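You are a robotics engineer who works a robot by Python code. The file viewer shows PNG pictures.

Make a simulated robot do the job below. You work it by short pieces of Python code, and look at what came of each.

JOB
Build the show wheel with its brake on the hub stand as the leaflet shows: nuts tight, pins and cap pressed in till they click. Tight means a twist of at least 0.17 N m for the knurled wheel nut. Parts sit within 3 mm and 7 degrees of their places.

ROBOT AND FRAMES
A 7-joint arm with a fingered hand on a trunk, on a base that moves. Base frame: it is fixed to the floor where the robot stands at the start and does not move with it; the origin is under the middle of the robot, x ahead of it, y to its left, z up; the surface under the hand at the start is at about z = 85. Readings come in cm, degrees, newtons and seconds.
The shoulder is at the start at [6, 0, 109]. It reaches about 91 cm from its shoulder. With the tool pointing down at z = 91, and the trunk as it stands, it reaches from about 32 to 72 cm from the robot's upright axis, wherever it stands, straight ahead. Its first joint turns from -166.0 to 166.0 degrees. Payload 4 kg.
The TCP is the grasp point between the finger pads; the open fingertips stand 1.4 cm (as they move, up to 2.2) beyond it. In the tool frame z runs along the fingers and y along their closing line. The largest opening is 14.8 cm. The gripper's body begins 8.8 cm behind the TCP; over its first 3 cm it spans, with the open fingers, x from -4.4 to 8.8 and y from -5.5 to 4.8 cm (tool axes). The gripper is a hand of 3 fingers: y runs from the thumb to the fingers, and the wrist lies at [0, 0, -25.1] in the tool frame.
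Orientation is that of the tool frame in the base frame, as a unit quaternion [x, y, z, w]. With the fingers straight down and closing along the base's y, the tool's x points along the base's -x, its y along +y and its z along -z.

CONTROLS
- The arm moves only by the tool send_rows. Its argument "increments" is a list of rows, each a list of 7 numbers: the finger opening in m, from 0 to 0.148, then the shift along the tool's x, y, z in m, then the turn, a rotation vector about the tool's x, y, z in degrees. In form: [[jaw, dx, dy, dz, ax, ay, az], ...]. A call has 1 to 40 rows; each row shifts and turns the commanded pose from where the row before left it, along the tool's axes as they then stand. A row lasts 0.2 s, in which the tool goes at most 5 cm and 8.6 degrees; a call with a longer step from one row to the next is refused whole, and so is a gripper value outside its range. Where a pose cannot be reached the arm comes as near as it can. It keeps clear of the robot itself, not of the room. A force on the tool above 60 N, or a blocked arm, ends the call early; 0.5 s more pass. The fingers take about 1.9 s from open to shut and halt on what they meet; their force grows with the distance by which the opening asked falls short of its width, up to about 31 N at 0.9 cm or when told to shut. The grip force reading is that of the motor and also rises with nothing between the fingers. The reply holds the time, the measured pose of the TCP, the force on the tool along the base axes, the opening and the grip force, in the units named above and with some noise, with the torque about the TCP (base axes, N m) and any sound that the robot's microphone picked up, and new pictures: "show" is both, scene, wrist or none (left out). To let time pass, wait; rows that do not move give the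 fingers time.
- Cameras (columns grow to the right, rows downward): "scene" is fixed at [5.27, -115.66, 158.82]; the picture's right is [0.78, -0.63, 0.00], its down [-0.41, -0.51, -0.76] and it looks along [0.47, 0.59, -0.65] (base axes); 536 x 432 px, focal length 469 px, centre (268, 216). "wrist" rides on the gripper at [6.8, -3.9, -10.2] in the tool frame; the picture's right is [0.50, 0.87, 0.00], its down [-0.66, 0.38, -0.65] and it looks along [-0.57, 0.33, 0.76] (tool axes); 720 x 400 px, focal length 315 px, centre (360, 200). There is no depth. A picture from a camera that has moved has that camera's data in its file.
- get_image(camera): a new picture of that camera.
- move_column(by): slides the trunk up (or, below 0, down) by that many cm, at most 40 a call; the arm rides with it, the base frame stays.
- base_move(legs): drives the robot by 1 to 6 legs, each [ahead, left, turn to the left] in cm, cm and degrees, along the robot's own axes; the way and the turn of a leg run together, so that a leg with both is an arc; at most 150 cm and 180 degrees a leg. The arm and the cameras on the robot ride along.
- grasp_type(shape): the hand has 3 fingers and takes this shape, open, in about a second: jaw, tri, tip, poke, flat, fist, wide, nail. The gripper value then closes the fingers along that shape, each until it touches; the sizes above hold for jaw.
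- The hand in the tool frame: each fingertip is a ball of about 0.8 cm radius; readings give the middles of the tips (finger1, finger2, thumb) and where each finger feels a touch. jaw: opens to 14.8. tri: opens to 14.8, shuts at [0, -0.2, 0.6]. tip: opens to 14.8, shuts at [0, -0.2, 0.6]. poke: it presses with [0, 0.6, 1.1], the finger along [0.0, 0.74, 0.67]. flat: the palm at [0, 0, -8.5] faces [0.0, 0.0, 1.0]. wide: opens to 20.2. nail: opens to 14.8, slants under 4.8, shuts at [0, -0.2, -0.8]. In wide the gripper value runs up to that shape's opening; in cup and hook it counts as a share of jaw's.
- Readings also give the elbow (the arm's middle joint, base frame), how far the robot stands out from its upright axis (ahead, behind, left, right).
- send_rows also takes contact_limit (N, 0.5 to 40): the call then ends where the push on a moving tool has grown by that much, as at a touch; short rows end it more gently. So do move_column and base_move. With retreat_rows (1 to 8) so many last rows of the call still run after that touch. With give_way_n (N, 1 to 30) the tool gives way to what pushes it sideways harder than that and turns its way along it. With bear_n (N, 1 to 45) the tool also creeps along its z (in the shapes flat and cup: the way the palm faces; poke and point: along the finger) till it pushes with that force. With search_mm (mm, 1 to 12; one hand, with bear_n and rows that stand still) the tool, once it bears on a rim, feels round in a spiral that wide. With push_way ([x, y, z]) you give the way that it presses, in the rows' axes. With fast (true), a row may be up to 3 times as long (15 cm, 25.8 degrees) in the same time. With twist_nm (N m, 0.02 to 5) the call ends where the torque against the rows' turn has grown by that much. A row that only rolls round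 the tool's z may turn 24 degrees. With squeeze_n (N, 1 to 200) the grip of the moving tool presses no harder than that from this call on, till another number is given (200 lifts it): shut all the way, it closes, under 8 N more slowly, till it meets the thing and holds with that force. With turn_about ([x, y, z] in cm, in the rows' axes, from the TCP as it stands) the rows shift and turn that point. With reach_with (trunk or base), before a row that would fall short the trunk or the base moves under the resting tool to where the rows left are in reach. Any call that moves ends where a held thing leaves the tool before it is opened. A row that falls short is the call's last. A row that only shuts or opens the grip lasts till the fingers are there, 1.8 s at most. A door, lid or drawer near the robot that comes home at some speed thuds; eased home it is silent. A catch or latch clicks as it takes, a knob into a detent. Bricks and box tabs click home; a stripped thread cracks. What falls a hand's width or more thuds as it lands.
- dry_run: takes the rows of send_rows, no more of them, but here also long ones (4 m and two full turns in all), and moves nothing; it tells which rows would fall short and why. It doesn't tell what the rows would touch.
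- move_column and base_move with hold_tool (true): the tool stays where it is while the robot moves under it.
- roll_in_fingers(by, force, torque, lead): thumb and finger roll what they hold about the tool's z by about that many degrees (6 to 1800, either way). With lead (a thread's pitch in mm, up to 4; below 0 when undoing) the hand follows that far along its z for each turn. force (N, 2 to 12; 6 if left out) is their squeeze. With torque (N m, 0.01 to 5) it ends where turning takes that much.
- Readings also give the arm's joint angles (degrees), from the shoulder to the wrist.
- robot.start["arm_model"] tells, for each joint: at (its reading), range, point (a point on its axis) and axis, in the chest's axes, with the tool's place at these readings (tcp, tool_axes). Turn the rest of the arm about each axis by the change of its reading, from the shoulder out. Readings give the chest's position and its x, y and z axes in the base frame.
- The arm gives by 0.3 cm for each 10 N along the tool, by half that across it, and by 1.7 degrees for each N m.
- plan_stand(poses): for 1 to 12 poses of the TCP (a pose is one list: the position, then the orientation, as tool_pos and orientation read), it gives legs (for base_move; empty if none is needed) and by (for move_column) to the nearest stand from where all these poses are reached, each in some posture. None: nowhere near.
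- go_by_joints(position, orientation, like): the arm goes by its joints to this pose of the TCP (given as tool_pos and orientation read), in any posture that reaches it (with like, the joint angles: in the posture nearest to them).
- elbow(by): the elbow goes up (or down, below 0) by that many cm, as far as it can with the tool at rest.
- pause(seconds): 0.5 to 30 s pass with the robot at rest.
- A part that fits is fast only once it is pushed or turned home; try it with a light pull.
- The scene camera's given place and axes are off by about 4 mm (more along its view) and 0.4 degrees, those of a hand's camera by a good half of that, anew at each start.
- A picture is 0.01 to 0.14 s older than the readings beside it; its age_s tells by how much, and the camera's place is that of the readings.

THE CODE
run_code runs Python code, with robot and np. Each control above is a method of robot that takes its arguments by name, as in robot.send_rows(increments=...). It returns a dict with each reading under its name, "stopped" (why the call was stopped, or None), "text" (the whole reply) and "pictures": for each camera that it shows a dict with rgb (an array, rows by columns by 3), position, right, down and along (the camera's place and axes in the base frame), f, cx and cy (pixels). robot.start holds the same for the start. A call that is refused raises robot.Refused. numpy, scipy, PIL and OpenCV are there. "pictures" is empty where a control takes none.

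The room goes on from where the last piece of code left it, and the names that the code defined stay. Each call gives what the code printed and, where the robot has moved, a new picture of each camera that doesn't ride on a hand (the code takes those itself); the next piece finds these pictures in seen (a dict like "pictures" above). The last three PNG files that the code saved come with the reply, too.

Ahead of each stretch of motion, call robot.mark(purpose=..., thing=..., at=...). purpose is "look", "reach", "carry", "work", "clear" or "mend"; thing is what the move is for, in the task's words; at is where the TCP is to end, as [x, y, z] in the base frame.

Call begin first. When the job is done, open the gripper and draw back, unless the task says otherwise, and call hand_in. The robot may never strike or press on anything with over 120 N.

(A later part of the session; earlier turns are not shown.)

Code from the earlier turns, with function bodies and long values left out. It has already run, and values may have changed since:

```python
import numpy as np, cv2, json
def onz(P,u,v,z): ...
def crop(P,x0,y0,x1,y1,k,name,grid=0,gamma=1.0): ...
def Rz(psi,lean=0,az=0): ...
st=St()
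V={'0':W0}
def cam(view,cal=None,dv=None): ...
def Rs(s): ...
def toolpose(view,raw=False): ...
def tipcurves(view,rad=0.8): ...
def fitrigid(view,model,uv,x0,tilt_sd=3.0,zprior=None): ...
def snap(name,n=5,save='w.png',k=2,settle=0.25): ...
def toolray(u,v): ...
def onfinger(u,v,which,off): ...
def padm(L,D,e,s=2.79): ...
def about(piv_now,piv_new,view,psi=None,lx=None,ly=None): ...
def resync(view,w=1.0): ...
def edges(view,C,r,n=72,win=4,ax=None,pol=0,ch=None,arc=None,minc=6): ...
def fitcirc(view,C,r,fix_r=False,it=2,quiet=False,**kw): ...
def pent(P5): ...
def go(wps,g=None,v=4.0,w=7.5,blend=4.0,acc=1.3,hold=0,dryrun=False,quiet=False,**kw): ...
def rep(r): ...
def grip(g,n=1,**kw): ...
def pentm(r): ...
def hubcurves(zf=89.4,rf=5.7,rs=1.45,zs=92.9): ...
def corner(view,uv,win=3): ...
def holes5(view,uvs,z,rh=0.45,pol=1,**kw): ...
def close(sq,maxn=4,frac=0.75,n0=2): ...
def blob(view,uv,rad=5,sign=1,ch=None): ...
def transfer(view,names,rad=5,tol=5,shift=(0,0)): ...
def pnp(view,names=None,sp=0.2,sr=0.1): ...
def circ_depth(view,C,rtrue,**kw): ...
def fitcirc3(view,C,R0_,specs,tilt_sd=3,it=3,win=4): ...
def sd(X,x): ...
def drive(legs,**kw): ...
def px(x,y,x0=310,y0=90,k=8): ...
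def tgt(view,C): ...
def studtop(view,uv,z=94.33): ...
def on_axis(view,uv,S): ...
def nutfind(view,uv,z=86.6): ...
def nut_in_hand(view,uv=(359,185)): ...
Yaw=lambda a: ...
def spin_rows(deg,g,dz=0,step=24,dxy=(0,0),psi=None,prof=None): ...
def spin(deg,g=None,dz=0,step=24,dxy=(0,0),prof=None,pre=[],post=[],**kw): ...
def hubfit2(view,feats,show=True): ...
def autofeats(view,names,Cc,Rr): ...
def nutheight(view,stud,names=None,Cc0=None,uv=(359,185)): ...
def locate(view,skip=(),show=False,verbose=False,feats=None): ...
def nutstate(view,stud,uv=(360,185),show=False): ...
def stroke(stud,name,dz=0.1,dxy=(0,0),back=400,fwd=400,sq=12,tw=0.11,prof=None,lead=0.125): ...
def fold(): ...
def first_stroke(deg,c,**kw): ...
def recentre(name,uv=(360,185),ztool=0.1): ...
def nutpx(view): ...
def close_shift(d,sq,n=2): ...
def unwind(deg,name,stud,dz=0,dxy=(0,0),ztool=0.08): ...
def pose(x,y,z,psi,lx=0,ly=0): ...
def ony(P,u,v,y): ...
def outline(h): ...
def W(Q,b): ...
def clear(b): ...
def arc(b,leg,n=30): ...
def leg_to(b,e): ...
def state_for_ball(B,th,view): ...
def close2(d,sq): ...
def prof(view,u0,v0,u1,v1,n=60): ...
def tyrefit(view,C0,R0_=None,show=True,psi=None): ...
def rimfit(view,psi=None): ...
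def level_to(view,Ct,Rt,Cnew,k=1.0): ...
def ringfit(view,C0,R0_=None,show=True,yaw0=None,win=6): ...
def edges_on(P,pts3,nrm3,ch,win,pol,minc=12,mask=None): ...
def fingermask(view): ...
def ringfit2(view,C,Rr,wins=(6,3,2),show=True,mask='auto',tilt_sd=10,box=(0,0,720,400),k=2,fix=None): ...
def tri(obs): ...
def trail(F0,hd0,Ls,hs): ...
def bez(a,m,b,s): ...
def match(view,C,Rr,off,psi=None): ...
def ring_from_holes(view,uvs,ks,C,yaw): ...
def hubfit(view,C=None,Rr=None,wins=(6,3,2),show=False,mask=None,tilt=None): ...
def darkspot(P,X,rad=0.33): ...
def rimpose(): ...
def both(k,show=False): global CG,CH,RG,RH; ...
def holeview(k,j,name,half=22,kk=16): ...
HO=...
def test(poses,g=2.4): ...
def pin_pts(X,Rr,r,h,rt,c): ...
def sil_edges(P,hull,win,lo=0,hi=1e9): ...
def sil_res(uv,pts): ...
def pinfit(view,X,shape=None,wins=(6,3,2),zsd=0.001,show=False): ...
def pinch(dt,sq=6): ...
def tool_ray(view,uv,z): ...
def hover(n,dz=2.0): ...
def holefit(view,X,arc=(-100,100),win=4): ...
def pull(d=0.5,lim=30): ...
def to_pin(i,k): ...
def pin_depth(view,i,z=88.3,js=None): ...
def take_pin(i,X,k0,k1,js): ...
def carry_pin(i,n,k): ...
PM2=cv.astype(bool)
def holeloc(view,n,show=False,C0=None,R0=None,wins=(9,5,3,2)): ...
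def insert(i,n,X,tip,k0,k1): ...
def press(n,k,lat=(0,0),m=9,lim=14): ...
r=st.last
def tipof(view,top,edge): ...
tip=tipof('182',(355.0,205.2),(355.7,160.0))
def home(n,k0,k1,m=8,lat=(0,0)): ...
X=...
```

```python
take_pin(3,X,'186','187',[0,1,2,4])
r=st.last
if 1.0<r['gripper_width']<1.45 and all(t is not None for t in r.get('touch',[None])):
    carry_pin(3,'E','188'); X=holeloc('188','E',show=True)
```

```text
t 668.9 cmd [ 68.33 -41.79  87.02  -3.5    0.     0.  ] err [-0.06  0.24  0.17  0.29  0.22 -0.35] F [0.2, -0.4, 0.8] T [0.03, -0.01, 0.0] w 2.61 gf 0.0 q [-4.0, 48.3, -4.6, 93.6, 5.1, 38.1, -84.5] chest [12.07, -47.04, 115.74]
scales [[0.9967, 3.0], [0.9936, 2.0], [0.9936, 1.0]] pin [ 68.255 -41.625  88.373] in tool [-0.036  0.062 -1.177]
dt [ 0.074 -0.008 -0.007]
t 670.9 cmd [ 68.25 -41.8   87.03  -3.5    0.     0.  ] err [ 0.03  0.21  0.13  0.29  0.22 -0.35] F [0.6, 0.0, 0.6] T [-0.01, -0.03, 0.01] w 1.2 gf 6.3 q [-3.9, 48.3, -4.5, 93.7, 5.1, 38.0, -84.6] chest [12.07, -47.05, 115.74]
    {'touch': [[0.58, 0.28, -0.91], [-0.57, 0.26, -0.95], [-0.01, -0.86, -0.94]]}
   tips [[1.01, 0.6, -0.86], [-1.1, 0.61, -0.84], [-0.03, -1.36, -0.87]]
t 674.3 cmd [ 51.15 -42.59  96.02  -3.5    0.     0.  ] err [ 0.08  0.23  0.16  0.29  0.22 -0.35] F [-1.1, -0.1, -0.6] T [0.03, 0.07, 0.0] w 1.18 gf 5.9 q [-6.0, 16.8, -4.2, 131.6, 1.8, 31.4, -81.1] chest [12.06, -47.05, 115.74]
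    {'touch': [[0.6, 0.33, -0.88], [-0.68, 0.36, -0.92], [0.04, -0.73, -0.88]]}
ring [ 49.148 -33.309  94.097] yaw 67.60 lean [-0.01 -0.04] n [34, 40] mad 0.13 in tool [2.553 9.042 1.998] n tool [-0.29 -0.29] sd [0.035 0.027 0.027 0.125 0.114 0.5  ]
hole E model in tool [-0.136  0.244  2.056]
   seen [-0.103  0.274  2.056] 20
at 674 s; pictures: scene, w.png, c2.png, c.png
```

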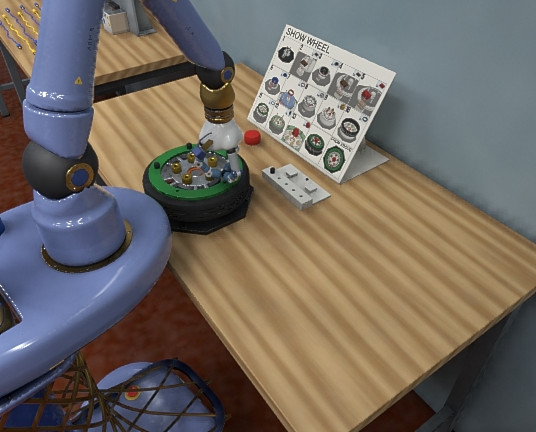

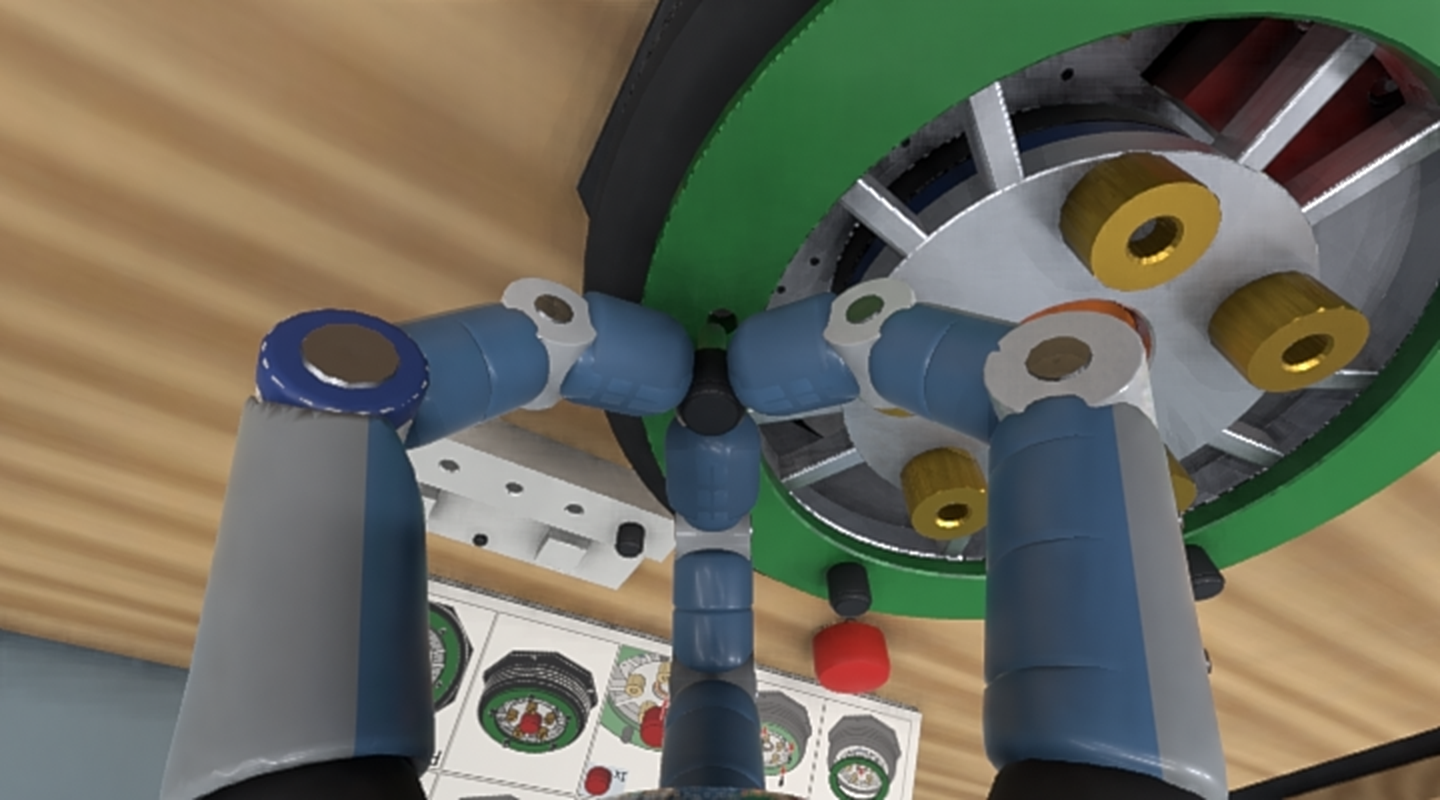

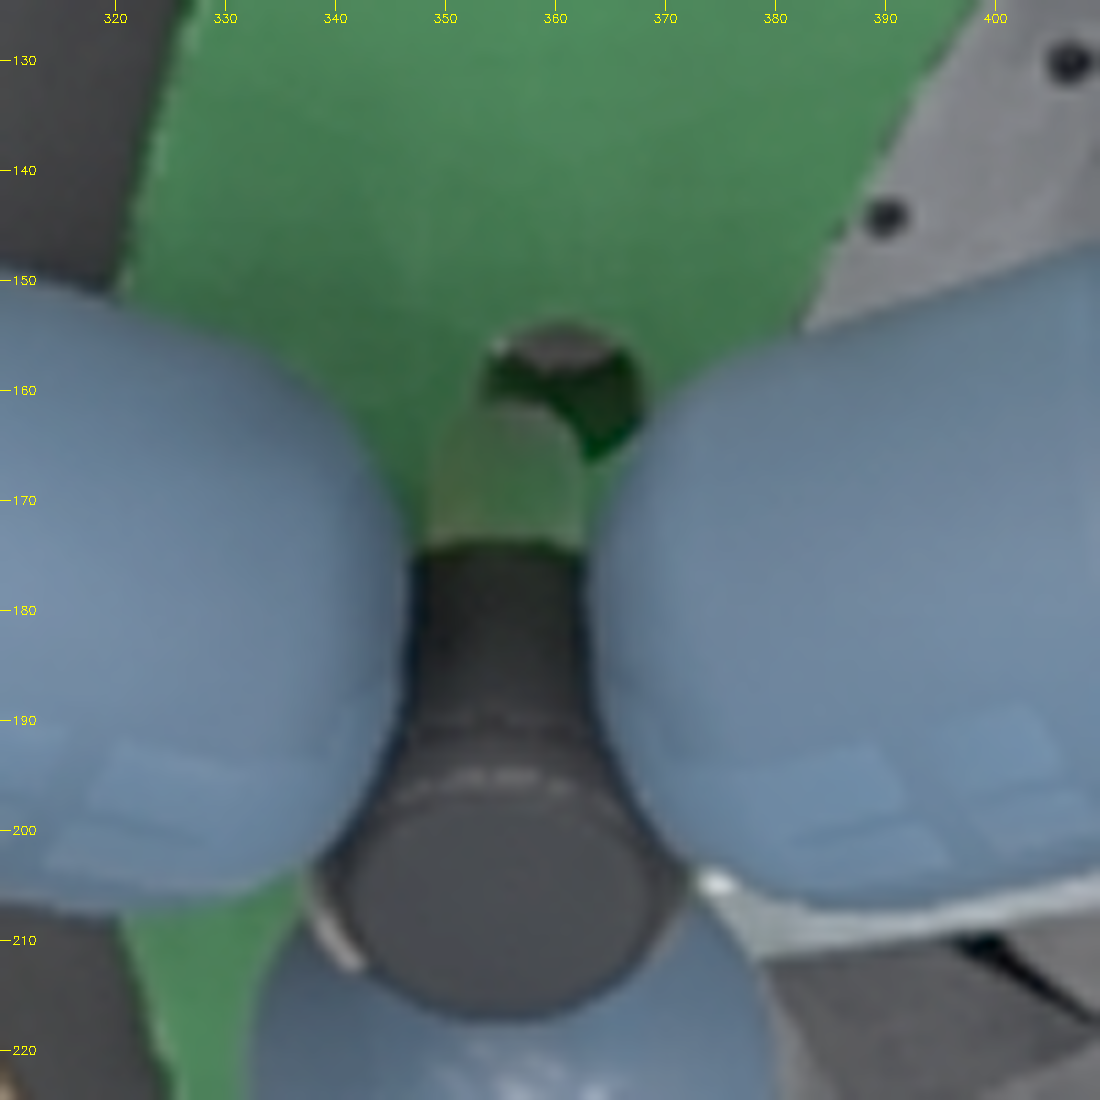

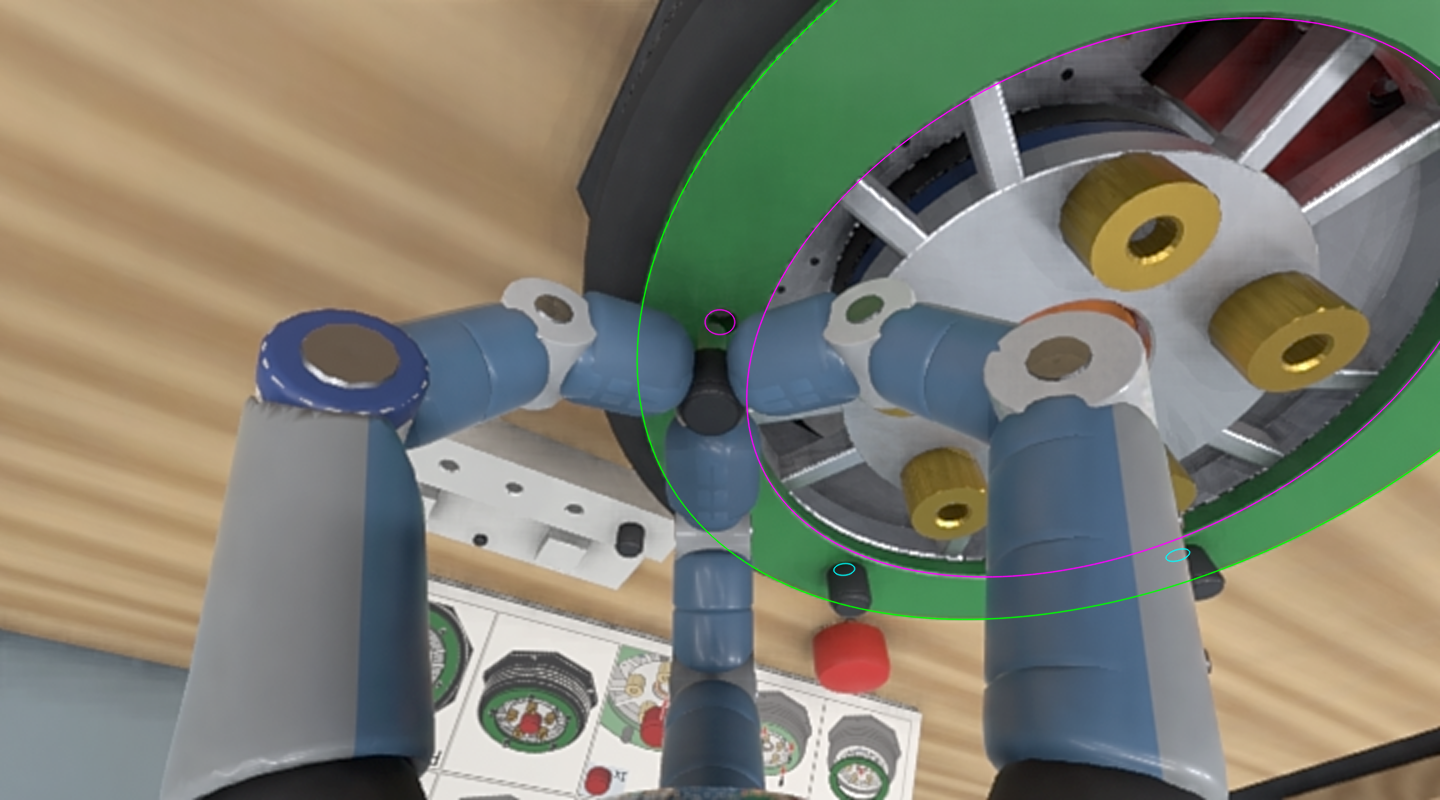

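```python
tip=tipof('188',(355.0,205.8),(355.6,160.9))
X=insert(3,'E',X,tip,'188','189')
```

```text
top [-0.129  0.014 -1.181] tip [-0.209  0.058  1.589]
dt [0.106 0.216 0.467]
t 676.6 cmd [ 51.15 -42.59  96.02  -3.5    0.     0.  ] err [ 0.09  0.39 -1.26  0.29  0.22 -0.24] F [-0.2, 0.3, 2.8] T [0.02, 0.01, 0.01] w 1.2 gf 5.5 q [-5.9, 19.3, -3.8, 131.9, 2.0, 28.7, -81.0] chest [12.05, -47.05, 115.74]
    {'touch': [[0.64, 0.19, -0.77], [-0.61, 0.25, -0.85], [0.0, -0.77, -0.93]]}
ring [ 49.098 -33.489  94.144] yaw 67.60 lean [-0.02 -0.05] n [36, 37] mad 0.13 in tool [2.573 8.799 0.496] n tool [-0.35 -0.31] sd [0.031 0.011 0.025 0.122 0.061 0.5  ]
hole E model in tool [-0.123  0.004  0.559]
   seen [-0.257  0.08   0.56 ] 11
at 677 s; pictures: scene, w.png, c2.png
```

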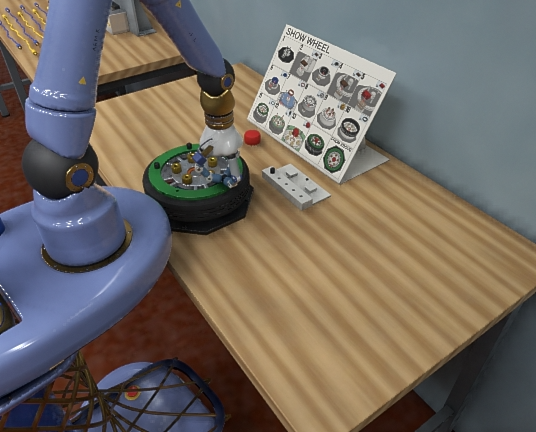

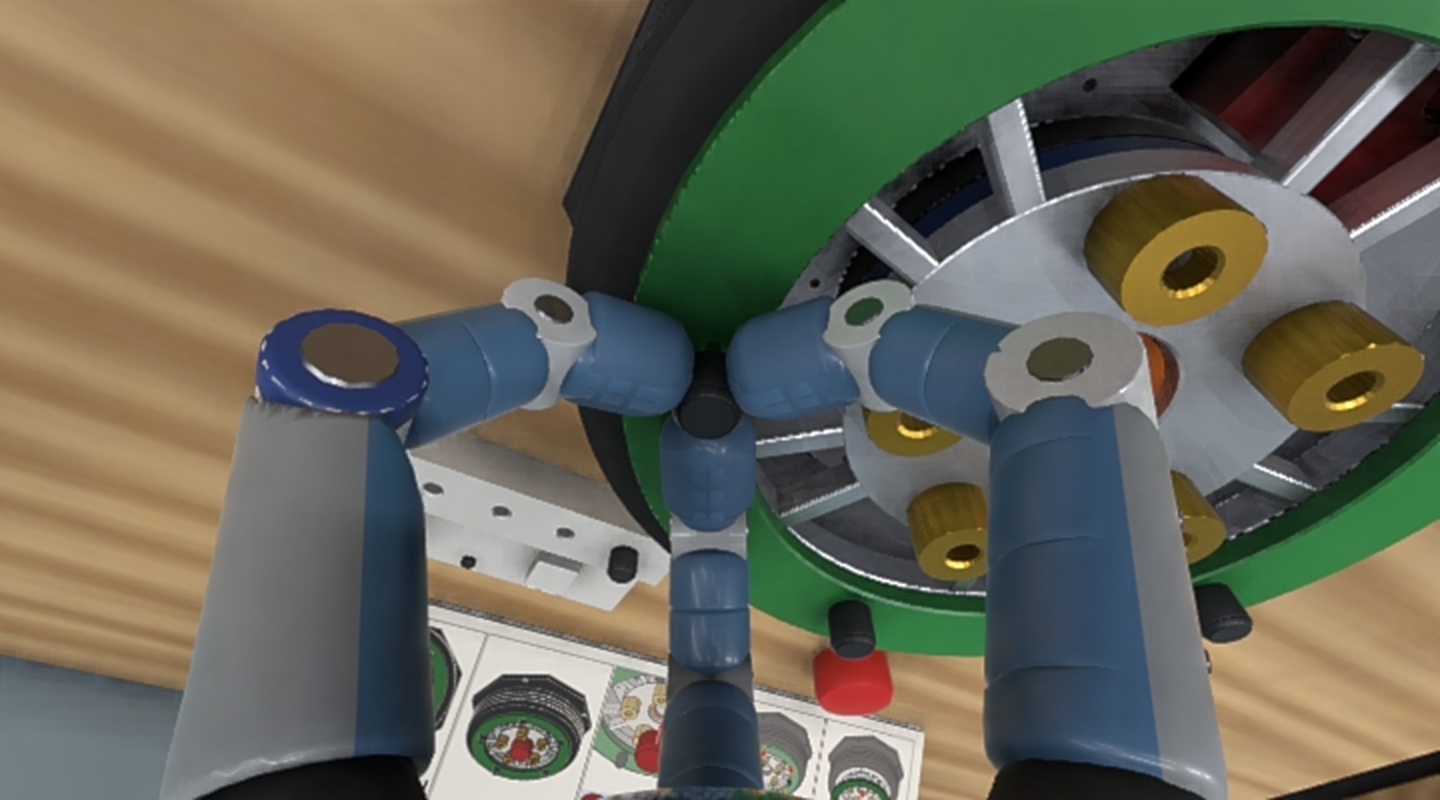

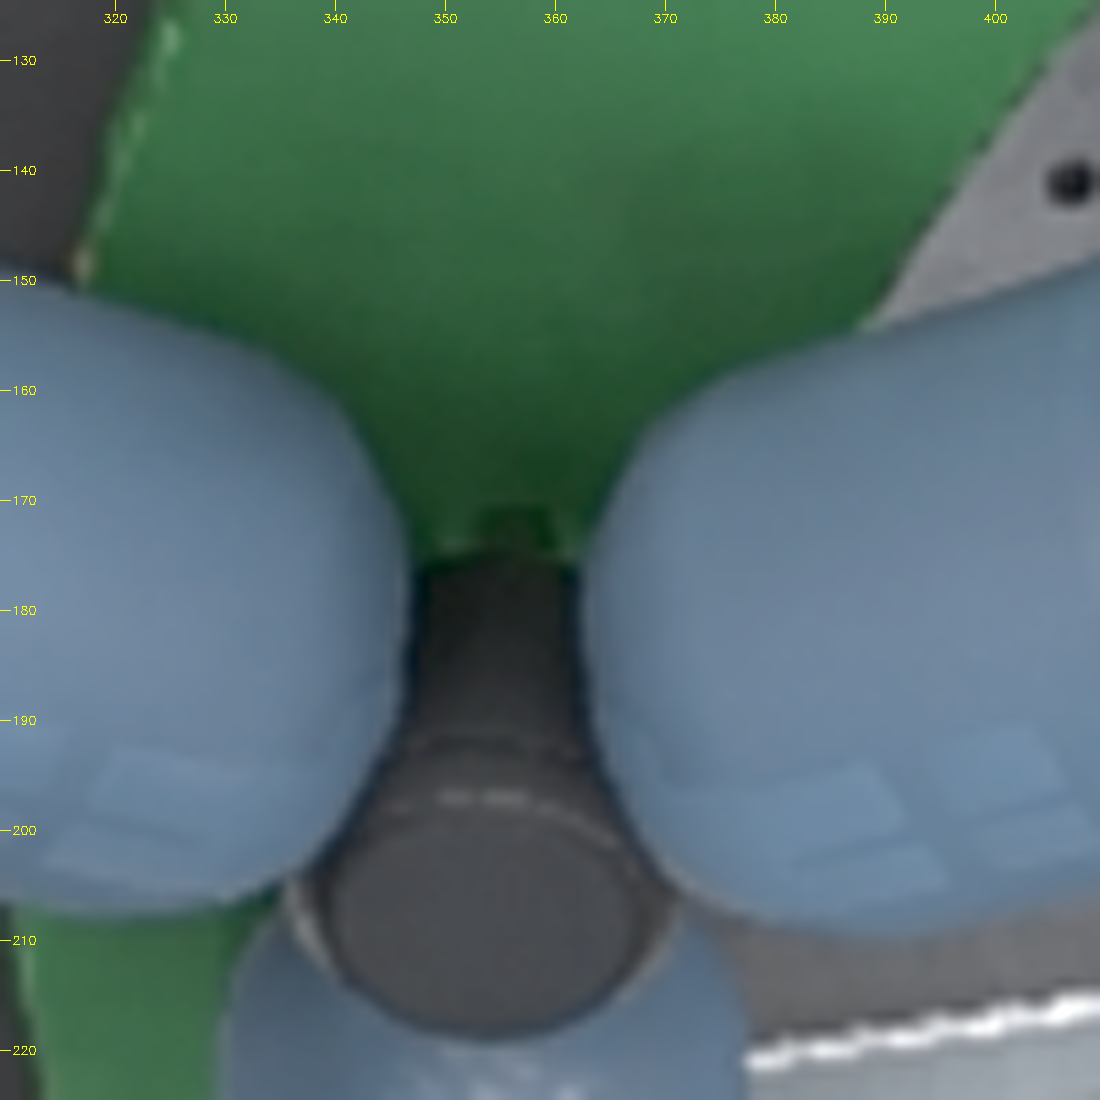

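```python
if home('E','190','191'):
    x=to_pin(4,'192'); X=pin_depth('192',4,js=[1,2,3])
    q=lambda s:list(s[:3])+list(Rs(np.array(list(s)+[0,0],float)).as_quat())
    print(robot.plan_stand(poses=[q([*HO['A'][:2],93.6,-33.5]),q([*HO['A'][:2],98.6,-33.5]),q([75.2,-20.3,86.5,-3.5]),q([49.05,-33.4,94,-3.5])]))
```

```text
t 678.5 cmd [ 51.13 -42.42  94.7   -3.5    0.     0.  ] err [ 0.13  0.32 -0.86  0.18  0.22 -0.24] F [1.2, 3.5, 9.5] T [0.0, 0.03, -0.01] w 1.11 gf 10.6 q [-7.5, 20.5, -5.5, 132.2, 3.6, 27.1, -82.4] chest [12.12, -47.03, 115.79]
    {'touch': [[0.64, 0.36, -0.97], [-0.67, 0.37, -0.8], [0.02, -0.79, -0.78]], 'heard': 'snap'}
ring [ 49.179 -33.34   94.088] yaw 67.60 lean [ 0.02 -0.05] n [37, 32] mad 0.15 in tool [ 2.536  8.774 -0.306] n tool [-0.42 -0.27] sd [0.034 0.011 0.026 0.125 0.058 0.5  ]
hole E model in tool [-0.15  -0.025 -0.245]
   seen [-0.244 -0.153 -0.244] 3
t 679.6 cmd [ 51.2  -42.25  94.56  -3.5    0.     0.  ] err [ 0.06  0.03 -0.47  0.18  0.22 -0.35] F [-1.3, 1.81, -7.15] T [0.01, 0.0, 0.01] w 0.84 gf 11.0 q [-7.5, 20.1, -5.5, 132.0, 3.5, 27.9, -82.2] chest [12.17, -47.03, 115.77]
    {'touch': [[0.59, 0.2, -0.73], [-0.62, 0.24, -0.85], [-0.11, -0.74, -0.71]]}
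ring [ 49.117 -33.397  94.115] yaw 67.60 lean [ 0.03 -0.02] n [37, 34] mad 0.16 in tool [ 2.556  8.75  -0.028] n tool [-0.22 -0.32] sd [0.032 0.011 0.025 0.121 0.059 0.5  ]
hole E model in tool [-0.111 -0.055  0.033]
   seen [ 0.016 -0.101  0.032] 5
holds True
t 682.0 cmd [ 51.17 -42.28  94.14  -3.32   0.22  -0.35] err [0.07 0.05 0.38 0.   0.12 0.11] F [-0.24, 0.32, 0.16] T [-0.01, 0.01, 0.0] w 2.46 gf 0.0 q [-7.5, 19.3, -5.6, 132.1, 3.3, 28.6, -82.1] chest [12.14, -47.06, 115.78]
   tips [[1.78, 1.07, -0.81], [-1.74, 0.93, -0.74], [0.03, -2.2, -0.78]] r [2.08 1.97 2.2 ]
t 685.1 cmd [ 68.36 -38.61  89.1   -3.5    0.     0.  ] err [-0.04  0.05  0.17  0.29 -0.23  0.01] F [-0.1, 0.3, 0.3] T [-0.01, -0.01, 0.0] w 2.46 gf 0.0 q [-5.8, 46.5, -2.9, 92.4, 3.3, 41.4, -80.1] chest [12.17, -47.05, 115.78]
pin [ 68.537 -38.596  88.3     0.685   1.21    0.6     0.24 ] 75 mad 0.45 in tool [-0.298  0.237  1.046]
scales [[0.989, 3.0], [0.9828, 2.0], [0.9822, 1.0]] pin [ 68.437 -38.645  88.449] in tool [-0.201  0.182  0.897]
{'stopped': None, 'text': 'legs: [[7.5, 30.0, 0.0]]\nby: 0.0', 'legs': [[7.5, 30.0, 0.0]], 'by': 0.0, 'pictures': {}}
at 685 s; pictures: scene, c2.png, w.png, c.png
```

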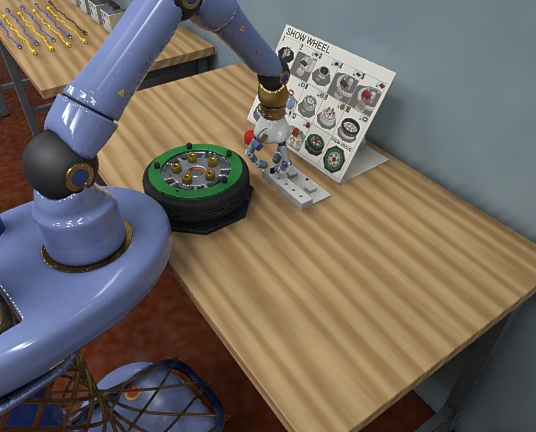

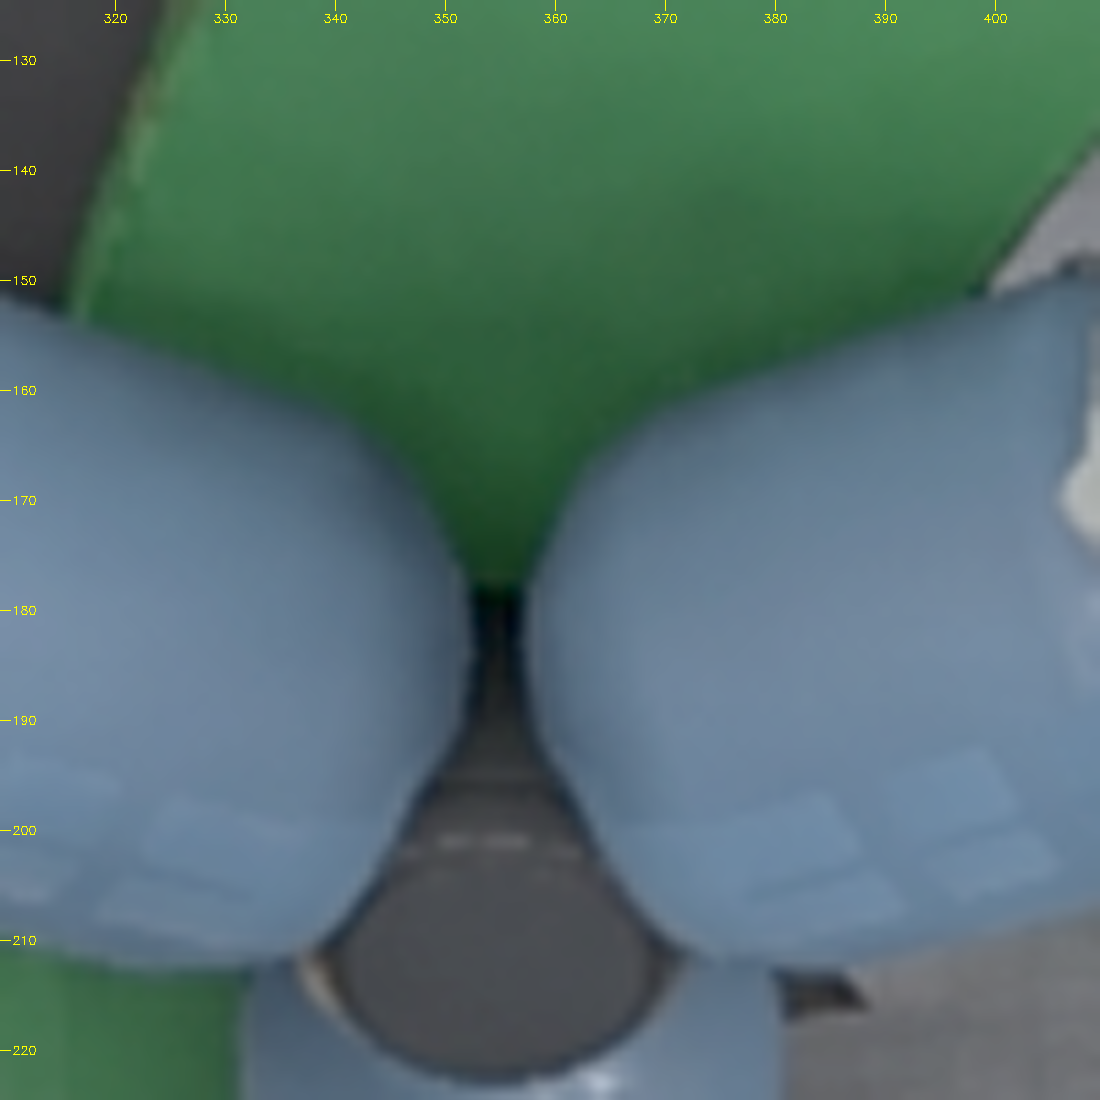

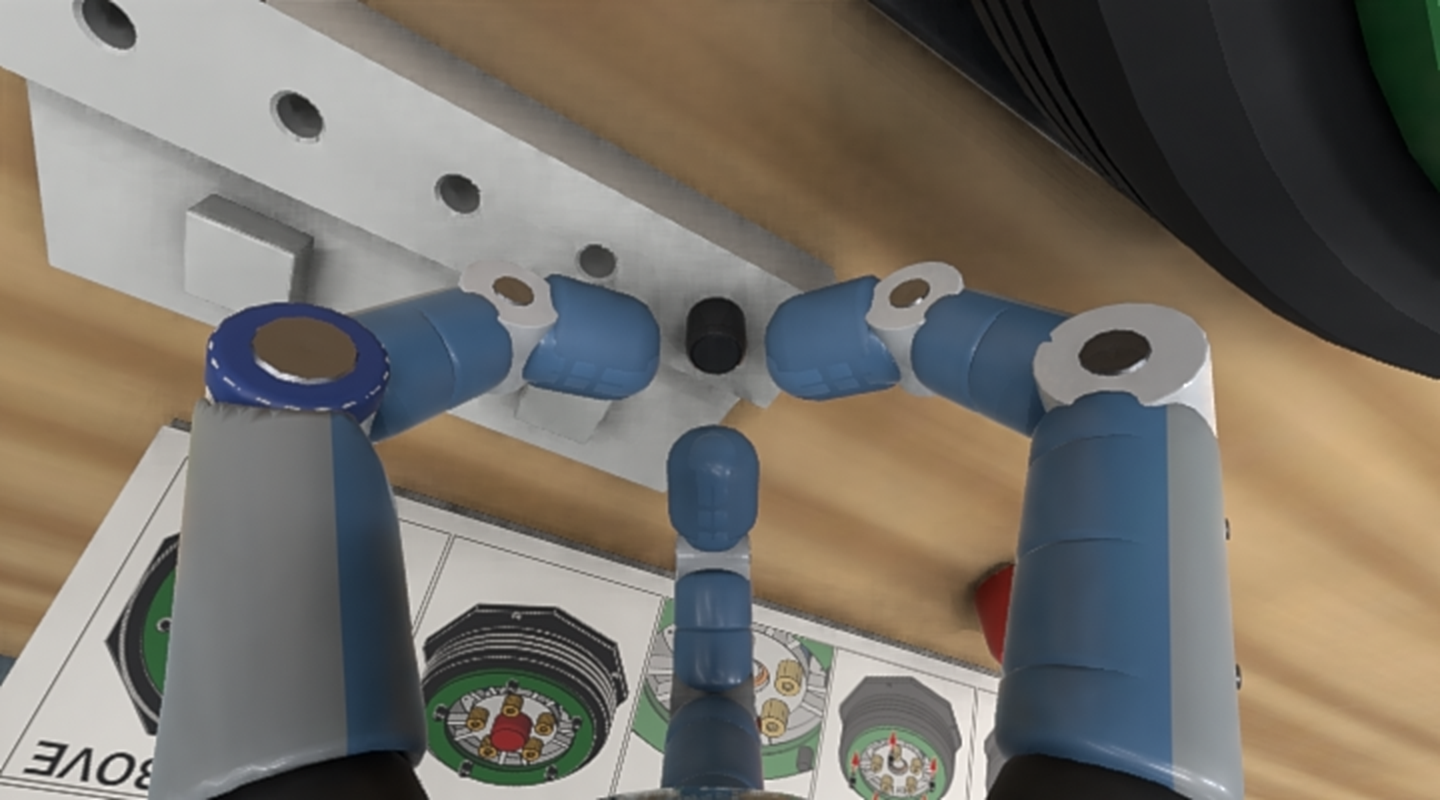

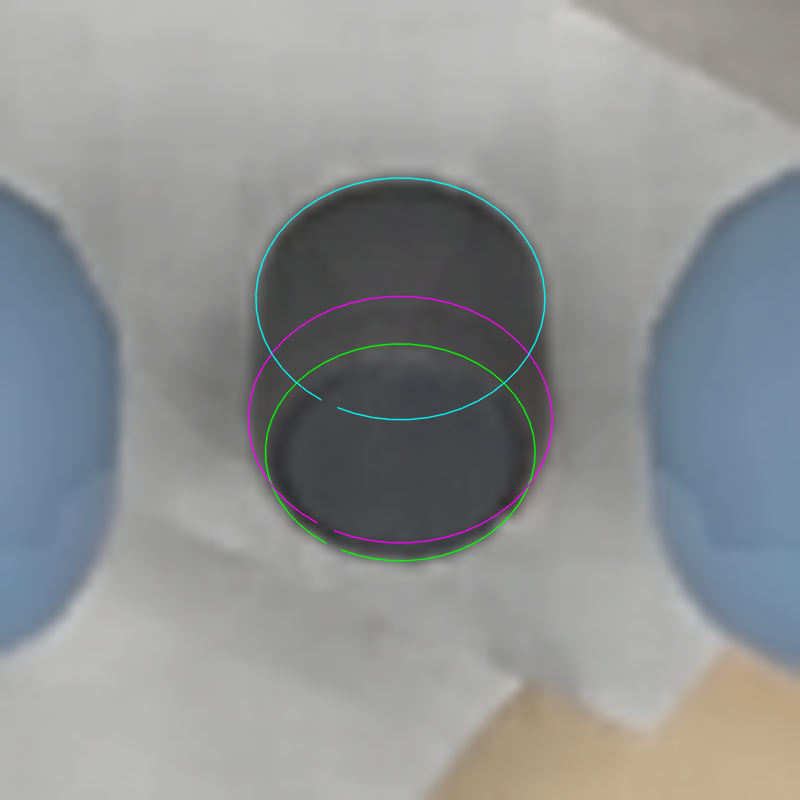

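```python
take_pin(4,X,'192','193',[1,2,3])
```

```text
t 686.7 cmd [ 68.45 -38.5   87.03  -3.5    0.     0.  ] err [-0.06  0.02  0.15  0.29 -0.23  0.01] F [0.0, -0.3, 0.1] T [0.03, -0.02, -0.03] w 2.46 gf 0.1 q [-6.7, 48.9, -3.8, 92.2, 4.7, 39.3, -81.0] chest [12.06, -47.06, 115.71]
scales [[1.0115, 3.0], [1.0104, 2.0]] pin [ 68.484 -38.624  88.35 ] in tool [-0.2    0.001 -1.228]
dt [-0.09  -0.069 -0.058]
t 688.2 cmd [ 68.54 -38.57  87.09  -3.5    0.     0.  ] err [-0.23  0.03  0.21  0.29 -0.23  0.01] F [0.6, -0.2, -0.8] T [-0.01, 0.04, 0.0] w 1.02 gf 5.7 q [-6.6, 48.9, -3.8, 92.0, 4.7, 39.5, -81.1] chest [12.07, -47.06, 115.7]
    {'touch': [[0.72, 0.32, -0.9], [-0.71, 0.28, -0.79], [0.09, -0.74, -0.82]]}
   tips [[1.15, 0.6, -1.02], [-1.02, 0.64, -0.77], [-0.09, -1.28, -0.79]]
at 688 s; pictures: scene, w.png
```

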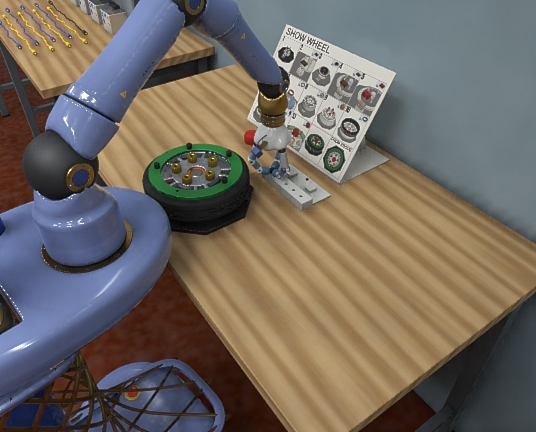

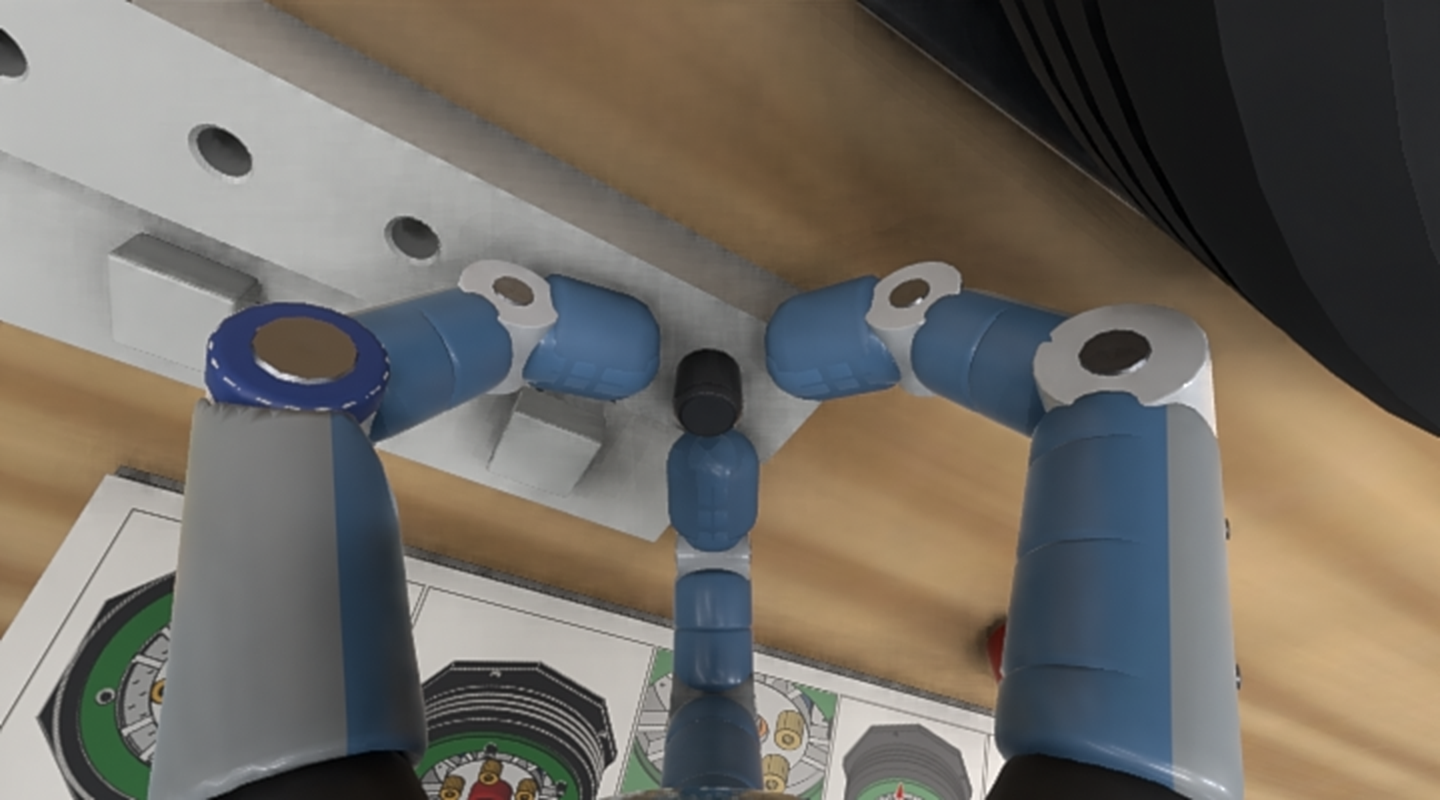

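```python
b=np.array(st.last['robot x, y, heading']); e_=[8.0,-42.5,b[2]]
print(b,{k:round(float(v),1) for k,v in clear(e_).items()},leg_to(b,e_))
robot.mark(purpose='carry',thing='pin 5',at=[float(v) for v in HO['A']+[0,0,2]])
go([[None,None,92.5,None,None,None],[64.5,-41.0,98.6,-10,None,None]],v=3.0,acc=0.5,blend=2.2)
r=drive([leg_to(b,e_)])
snap('194'); crop(V['194'],310,125,410,225,11,'c2.png',grid=10,gamma=0.6)
test([[*HO['A'][:2],98.6,-33.5],[*HO['A'][:2],93.5,-33.5]],g=0)
test([[75.2,-20.3,95,-3.5],[75.2,-20.3,86.5,-3.5]],g=0)
```

```text
[ 12.1  -47.01   5.  ] {'tyre': 12.3, 'rim': 9.5, 'leg': 18.4, 'net': 27.0, 'reach': 82.8} [-3.69, 4.85, np.float64(0.0)]
t 690.7 cmd [ 64.5 -41.   98.6 -10.    0.    0. ] err [-0.06  0.25  0.26  0.13 -0.33  0.14] F [0.7, -0.1, -0.2] T [0.0, -0.01, -0.03] w 1.09 gf 6.2 q [-6.2, 31.0, -5.8, 100.9, 4.1, 48.7, -76.4] chest [12.07, -47.07, 115.7]
    {'touch': [[0.54, 0.34, -0.91], [-0.54, 0.28, -0.87], [0.1, -0.66, -0.9]]}
t 692.2 cmd [ 60.2  -36.45  98.74 -10.04   0.     0.  ] err [ 0.    0.05  0.05  0.06 -0.33  0.14] F [0.4, 1.1, 0.2] T [0.0, 0.03, -0.01] w 1.1 gf 6.7 q [-6.2, 30.9, -5.8, 100.9, 4.1, 48.7, -76.3] chest [8.03, -42.39, 115.65]
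    {'touch': [[0.71, 0.32, -0.92], [-0.61, 0.27, -0.76], [0.11, -0.75, -0.89]]}
[7.58, -42.36, 5.0] [59.4, 34.0, 32.6, 28.8]
every row is in reach
fingertips at the last pose, as now bent (base frame): [[40.7, -37.0, 94.9], [42.5, -38.2, 94.7], [40.6, -39.2, 94.9]]
every row is in reach
fingertips at the last pose, as now bent (base frame): [[74.1, -19.5, 87.6], [76.3, -19.6, 87.5], [75.1, -21.4, 87.6]]
at 692 s; pictures: scene, w.png, c2.png
```

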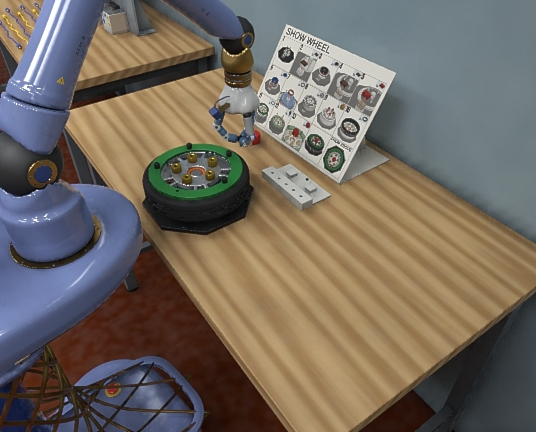

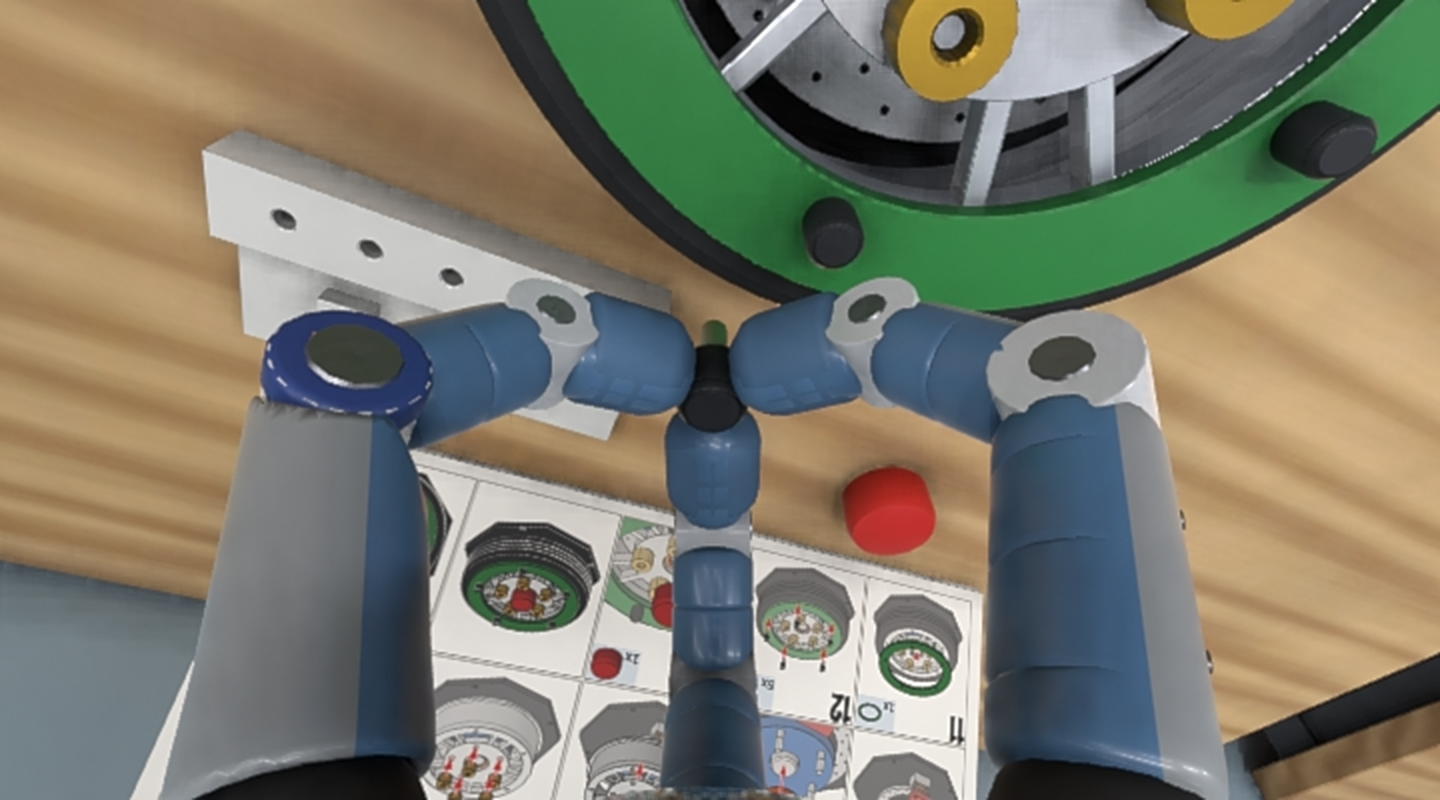

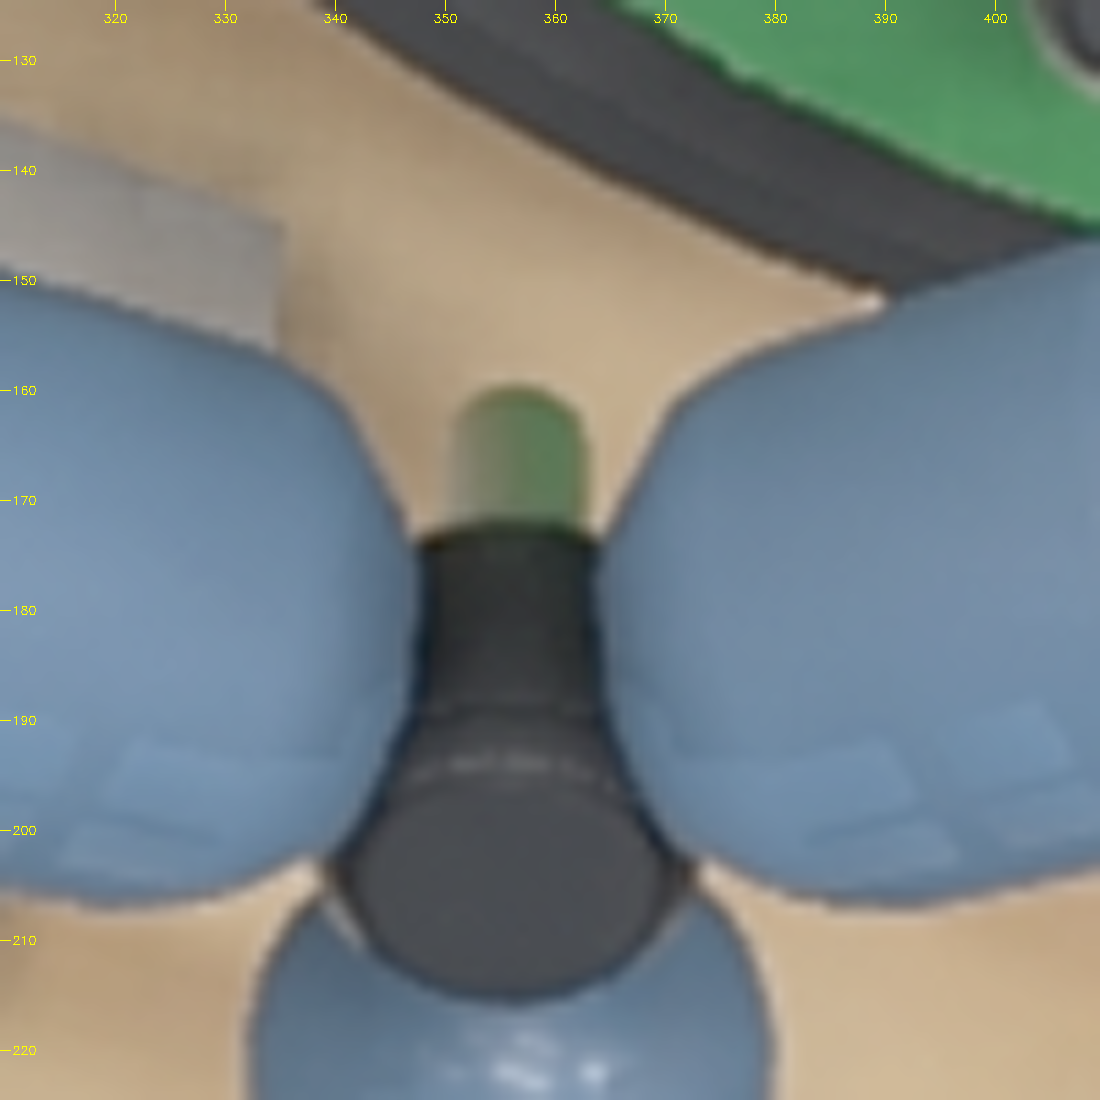

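```python
C_,R_=ringfit2('194',[49.08,-33.38,94.08],Yaw(67.6),wins=(9,5,3,2),show=False,mask=PM2,tilt_sd=0.3)
pD=onz(cam('194'),417.3,122.0,95.31); print(pD-HO['D'])
p,R=toolpose('194'); off=(p-st.s[:3])*0.7; sh=np.r_[0.5*((pD-HO['D'])[:2]+(C_[:2]-[49.05,-33.38])),0]
h=HO['A']+sh+[0,0,2.05]-Rz(-33.5).apply([-0.13,0.09,0])-off; print(h)
go([[h[0],h[1],98.6,-33.5,None,None],[h[0],h[1],h[2],None,None,None]],v=3.2,w=6,acc=0.6,blend=1.4,hold=1)
snap('195'); crop(V['195'],310,125,410,225,11,'c2.png',grid=10,gamma=0.6)
X=holeloc('195','A',show=True)
```

```text
ring [ 49.062 -33.479  94.06 ] yaw 67.60 lean [ 0.03 -0.01] n [41] mad 0.20 in tool [11.463  1.035  4.702] n tool [ 0.33 -0.09] sd [0.039 0.025 0.054 0.297 0.254 0.5  ]
[-0.027 -0.117  1.16 ]
[ 41.05  -38.274  96.234]
t 694.6 cmd [ 41.05 -38.27  96.23 -33.5    0.     0.  ] err [ 0.16  0.19  0.42  0.26 -0.77  0.23] F [-0.5, -0.4, 0.7] T [-0.01, 0.03, 0.0] w 1.09 gf 6.2 q [-11.8, 9.4, -9.7, 142.0, 3.9, 29.4, -52.7] chest [8.03, -42.39, 115.65]
    {'touch': [[0.68, 0.25, -0.92], [-0.56, 0.29, -0.92], [0.11, -0.71, -0.94]]}
ring [ 48.836 -33.53   94.197] yaw 67.60 lean [-0.03 -0.13] n [78, 11] mad 0.26 in tool [-4.034  8.301  2.363] n tool [ 0.63 -0.23] sd [0.014 0.009 0.007 0.065 0.061 0.5  ]
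hole A model in tool [-0.132 -0.03   2.439]
   seen [-0.157  0.06   2.439] 21
at 695 s; pictures: scene, w.png, c2.png, c.png
```

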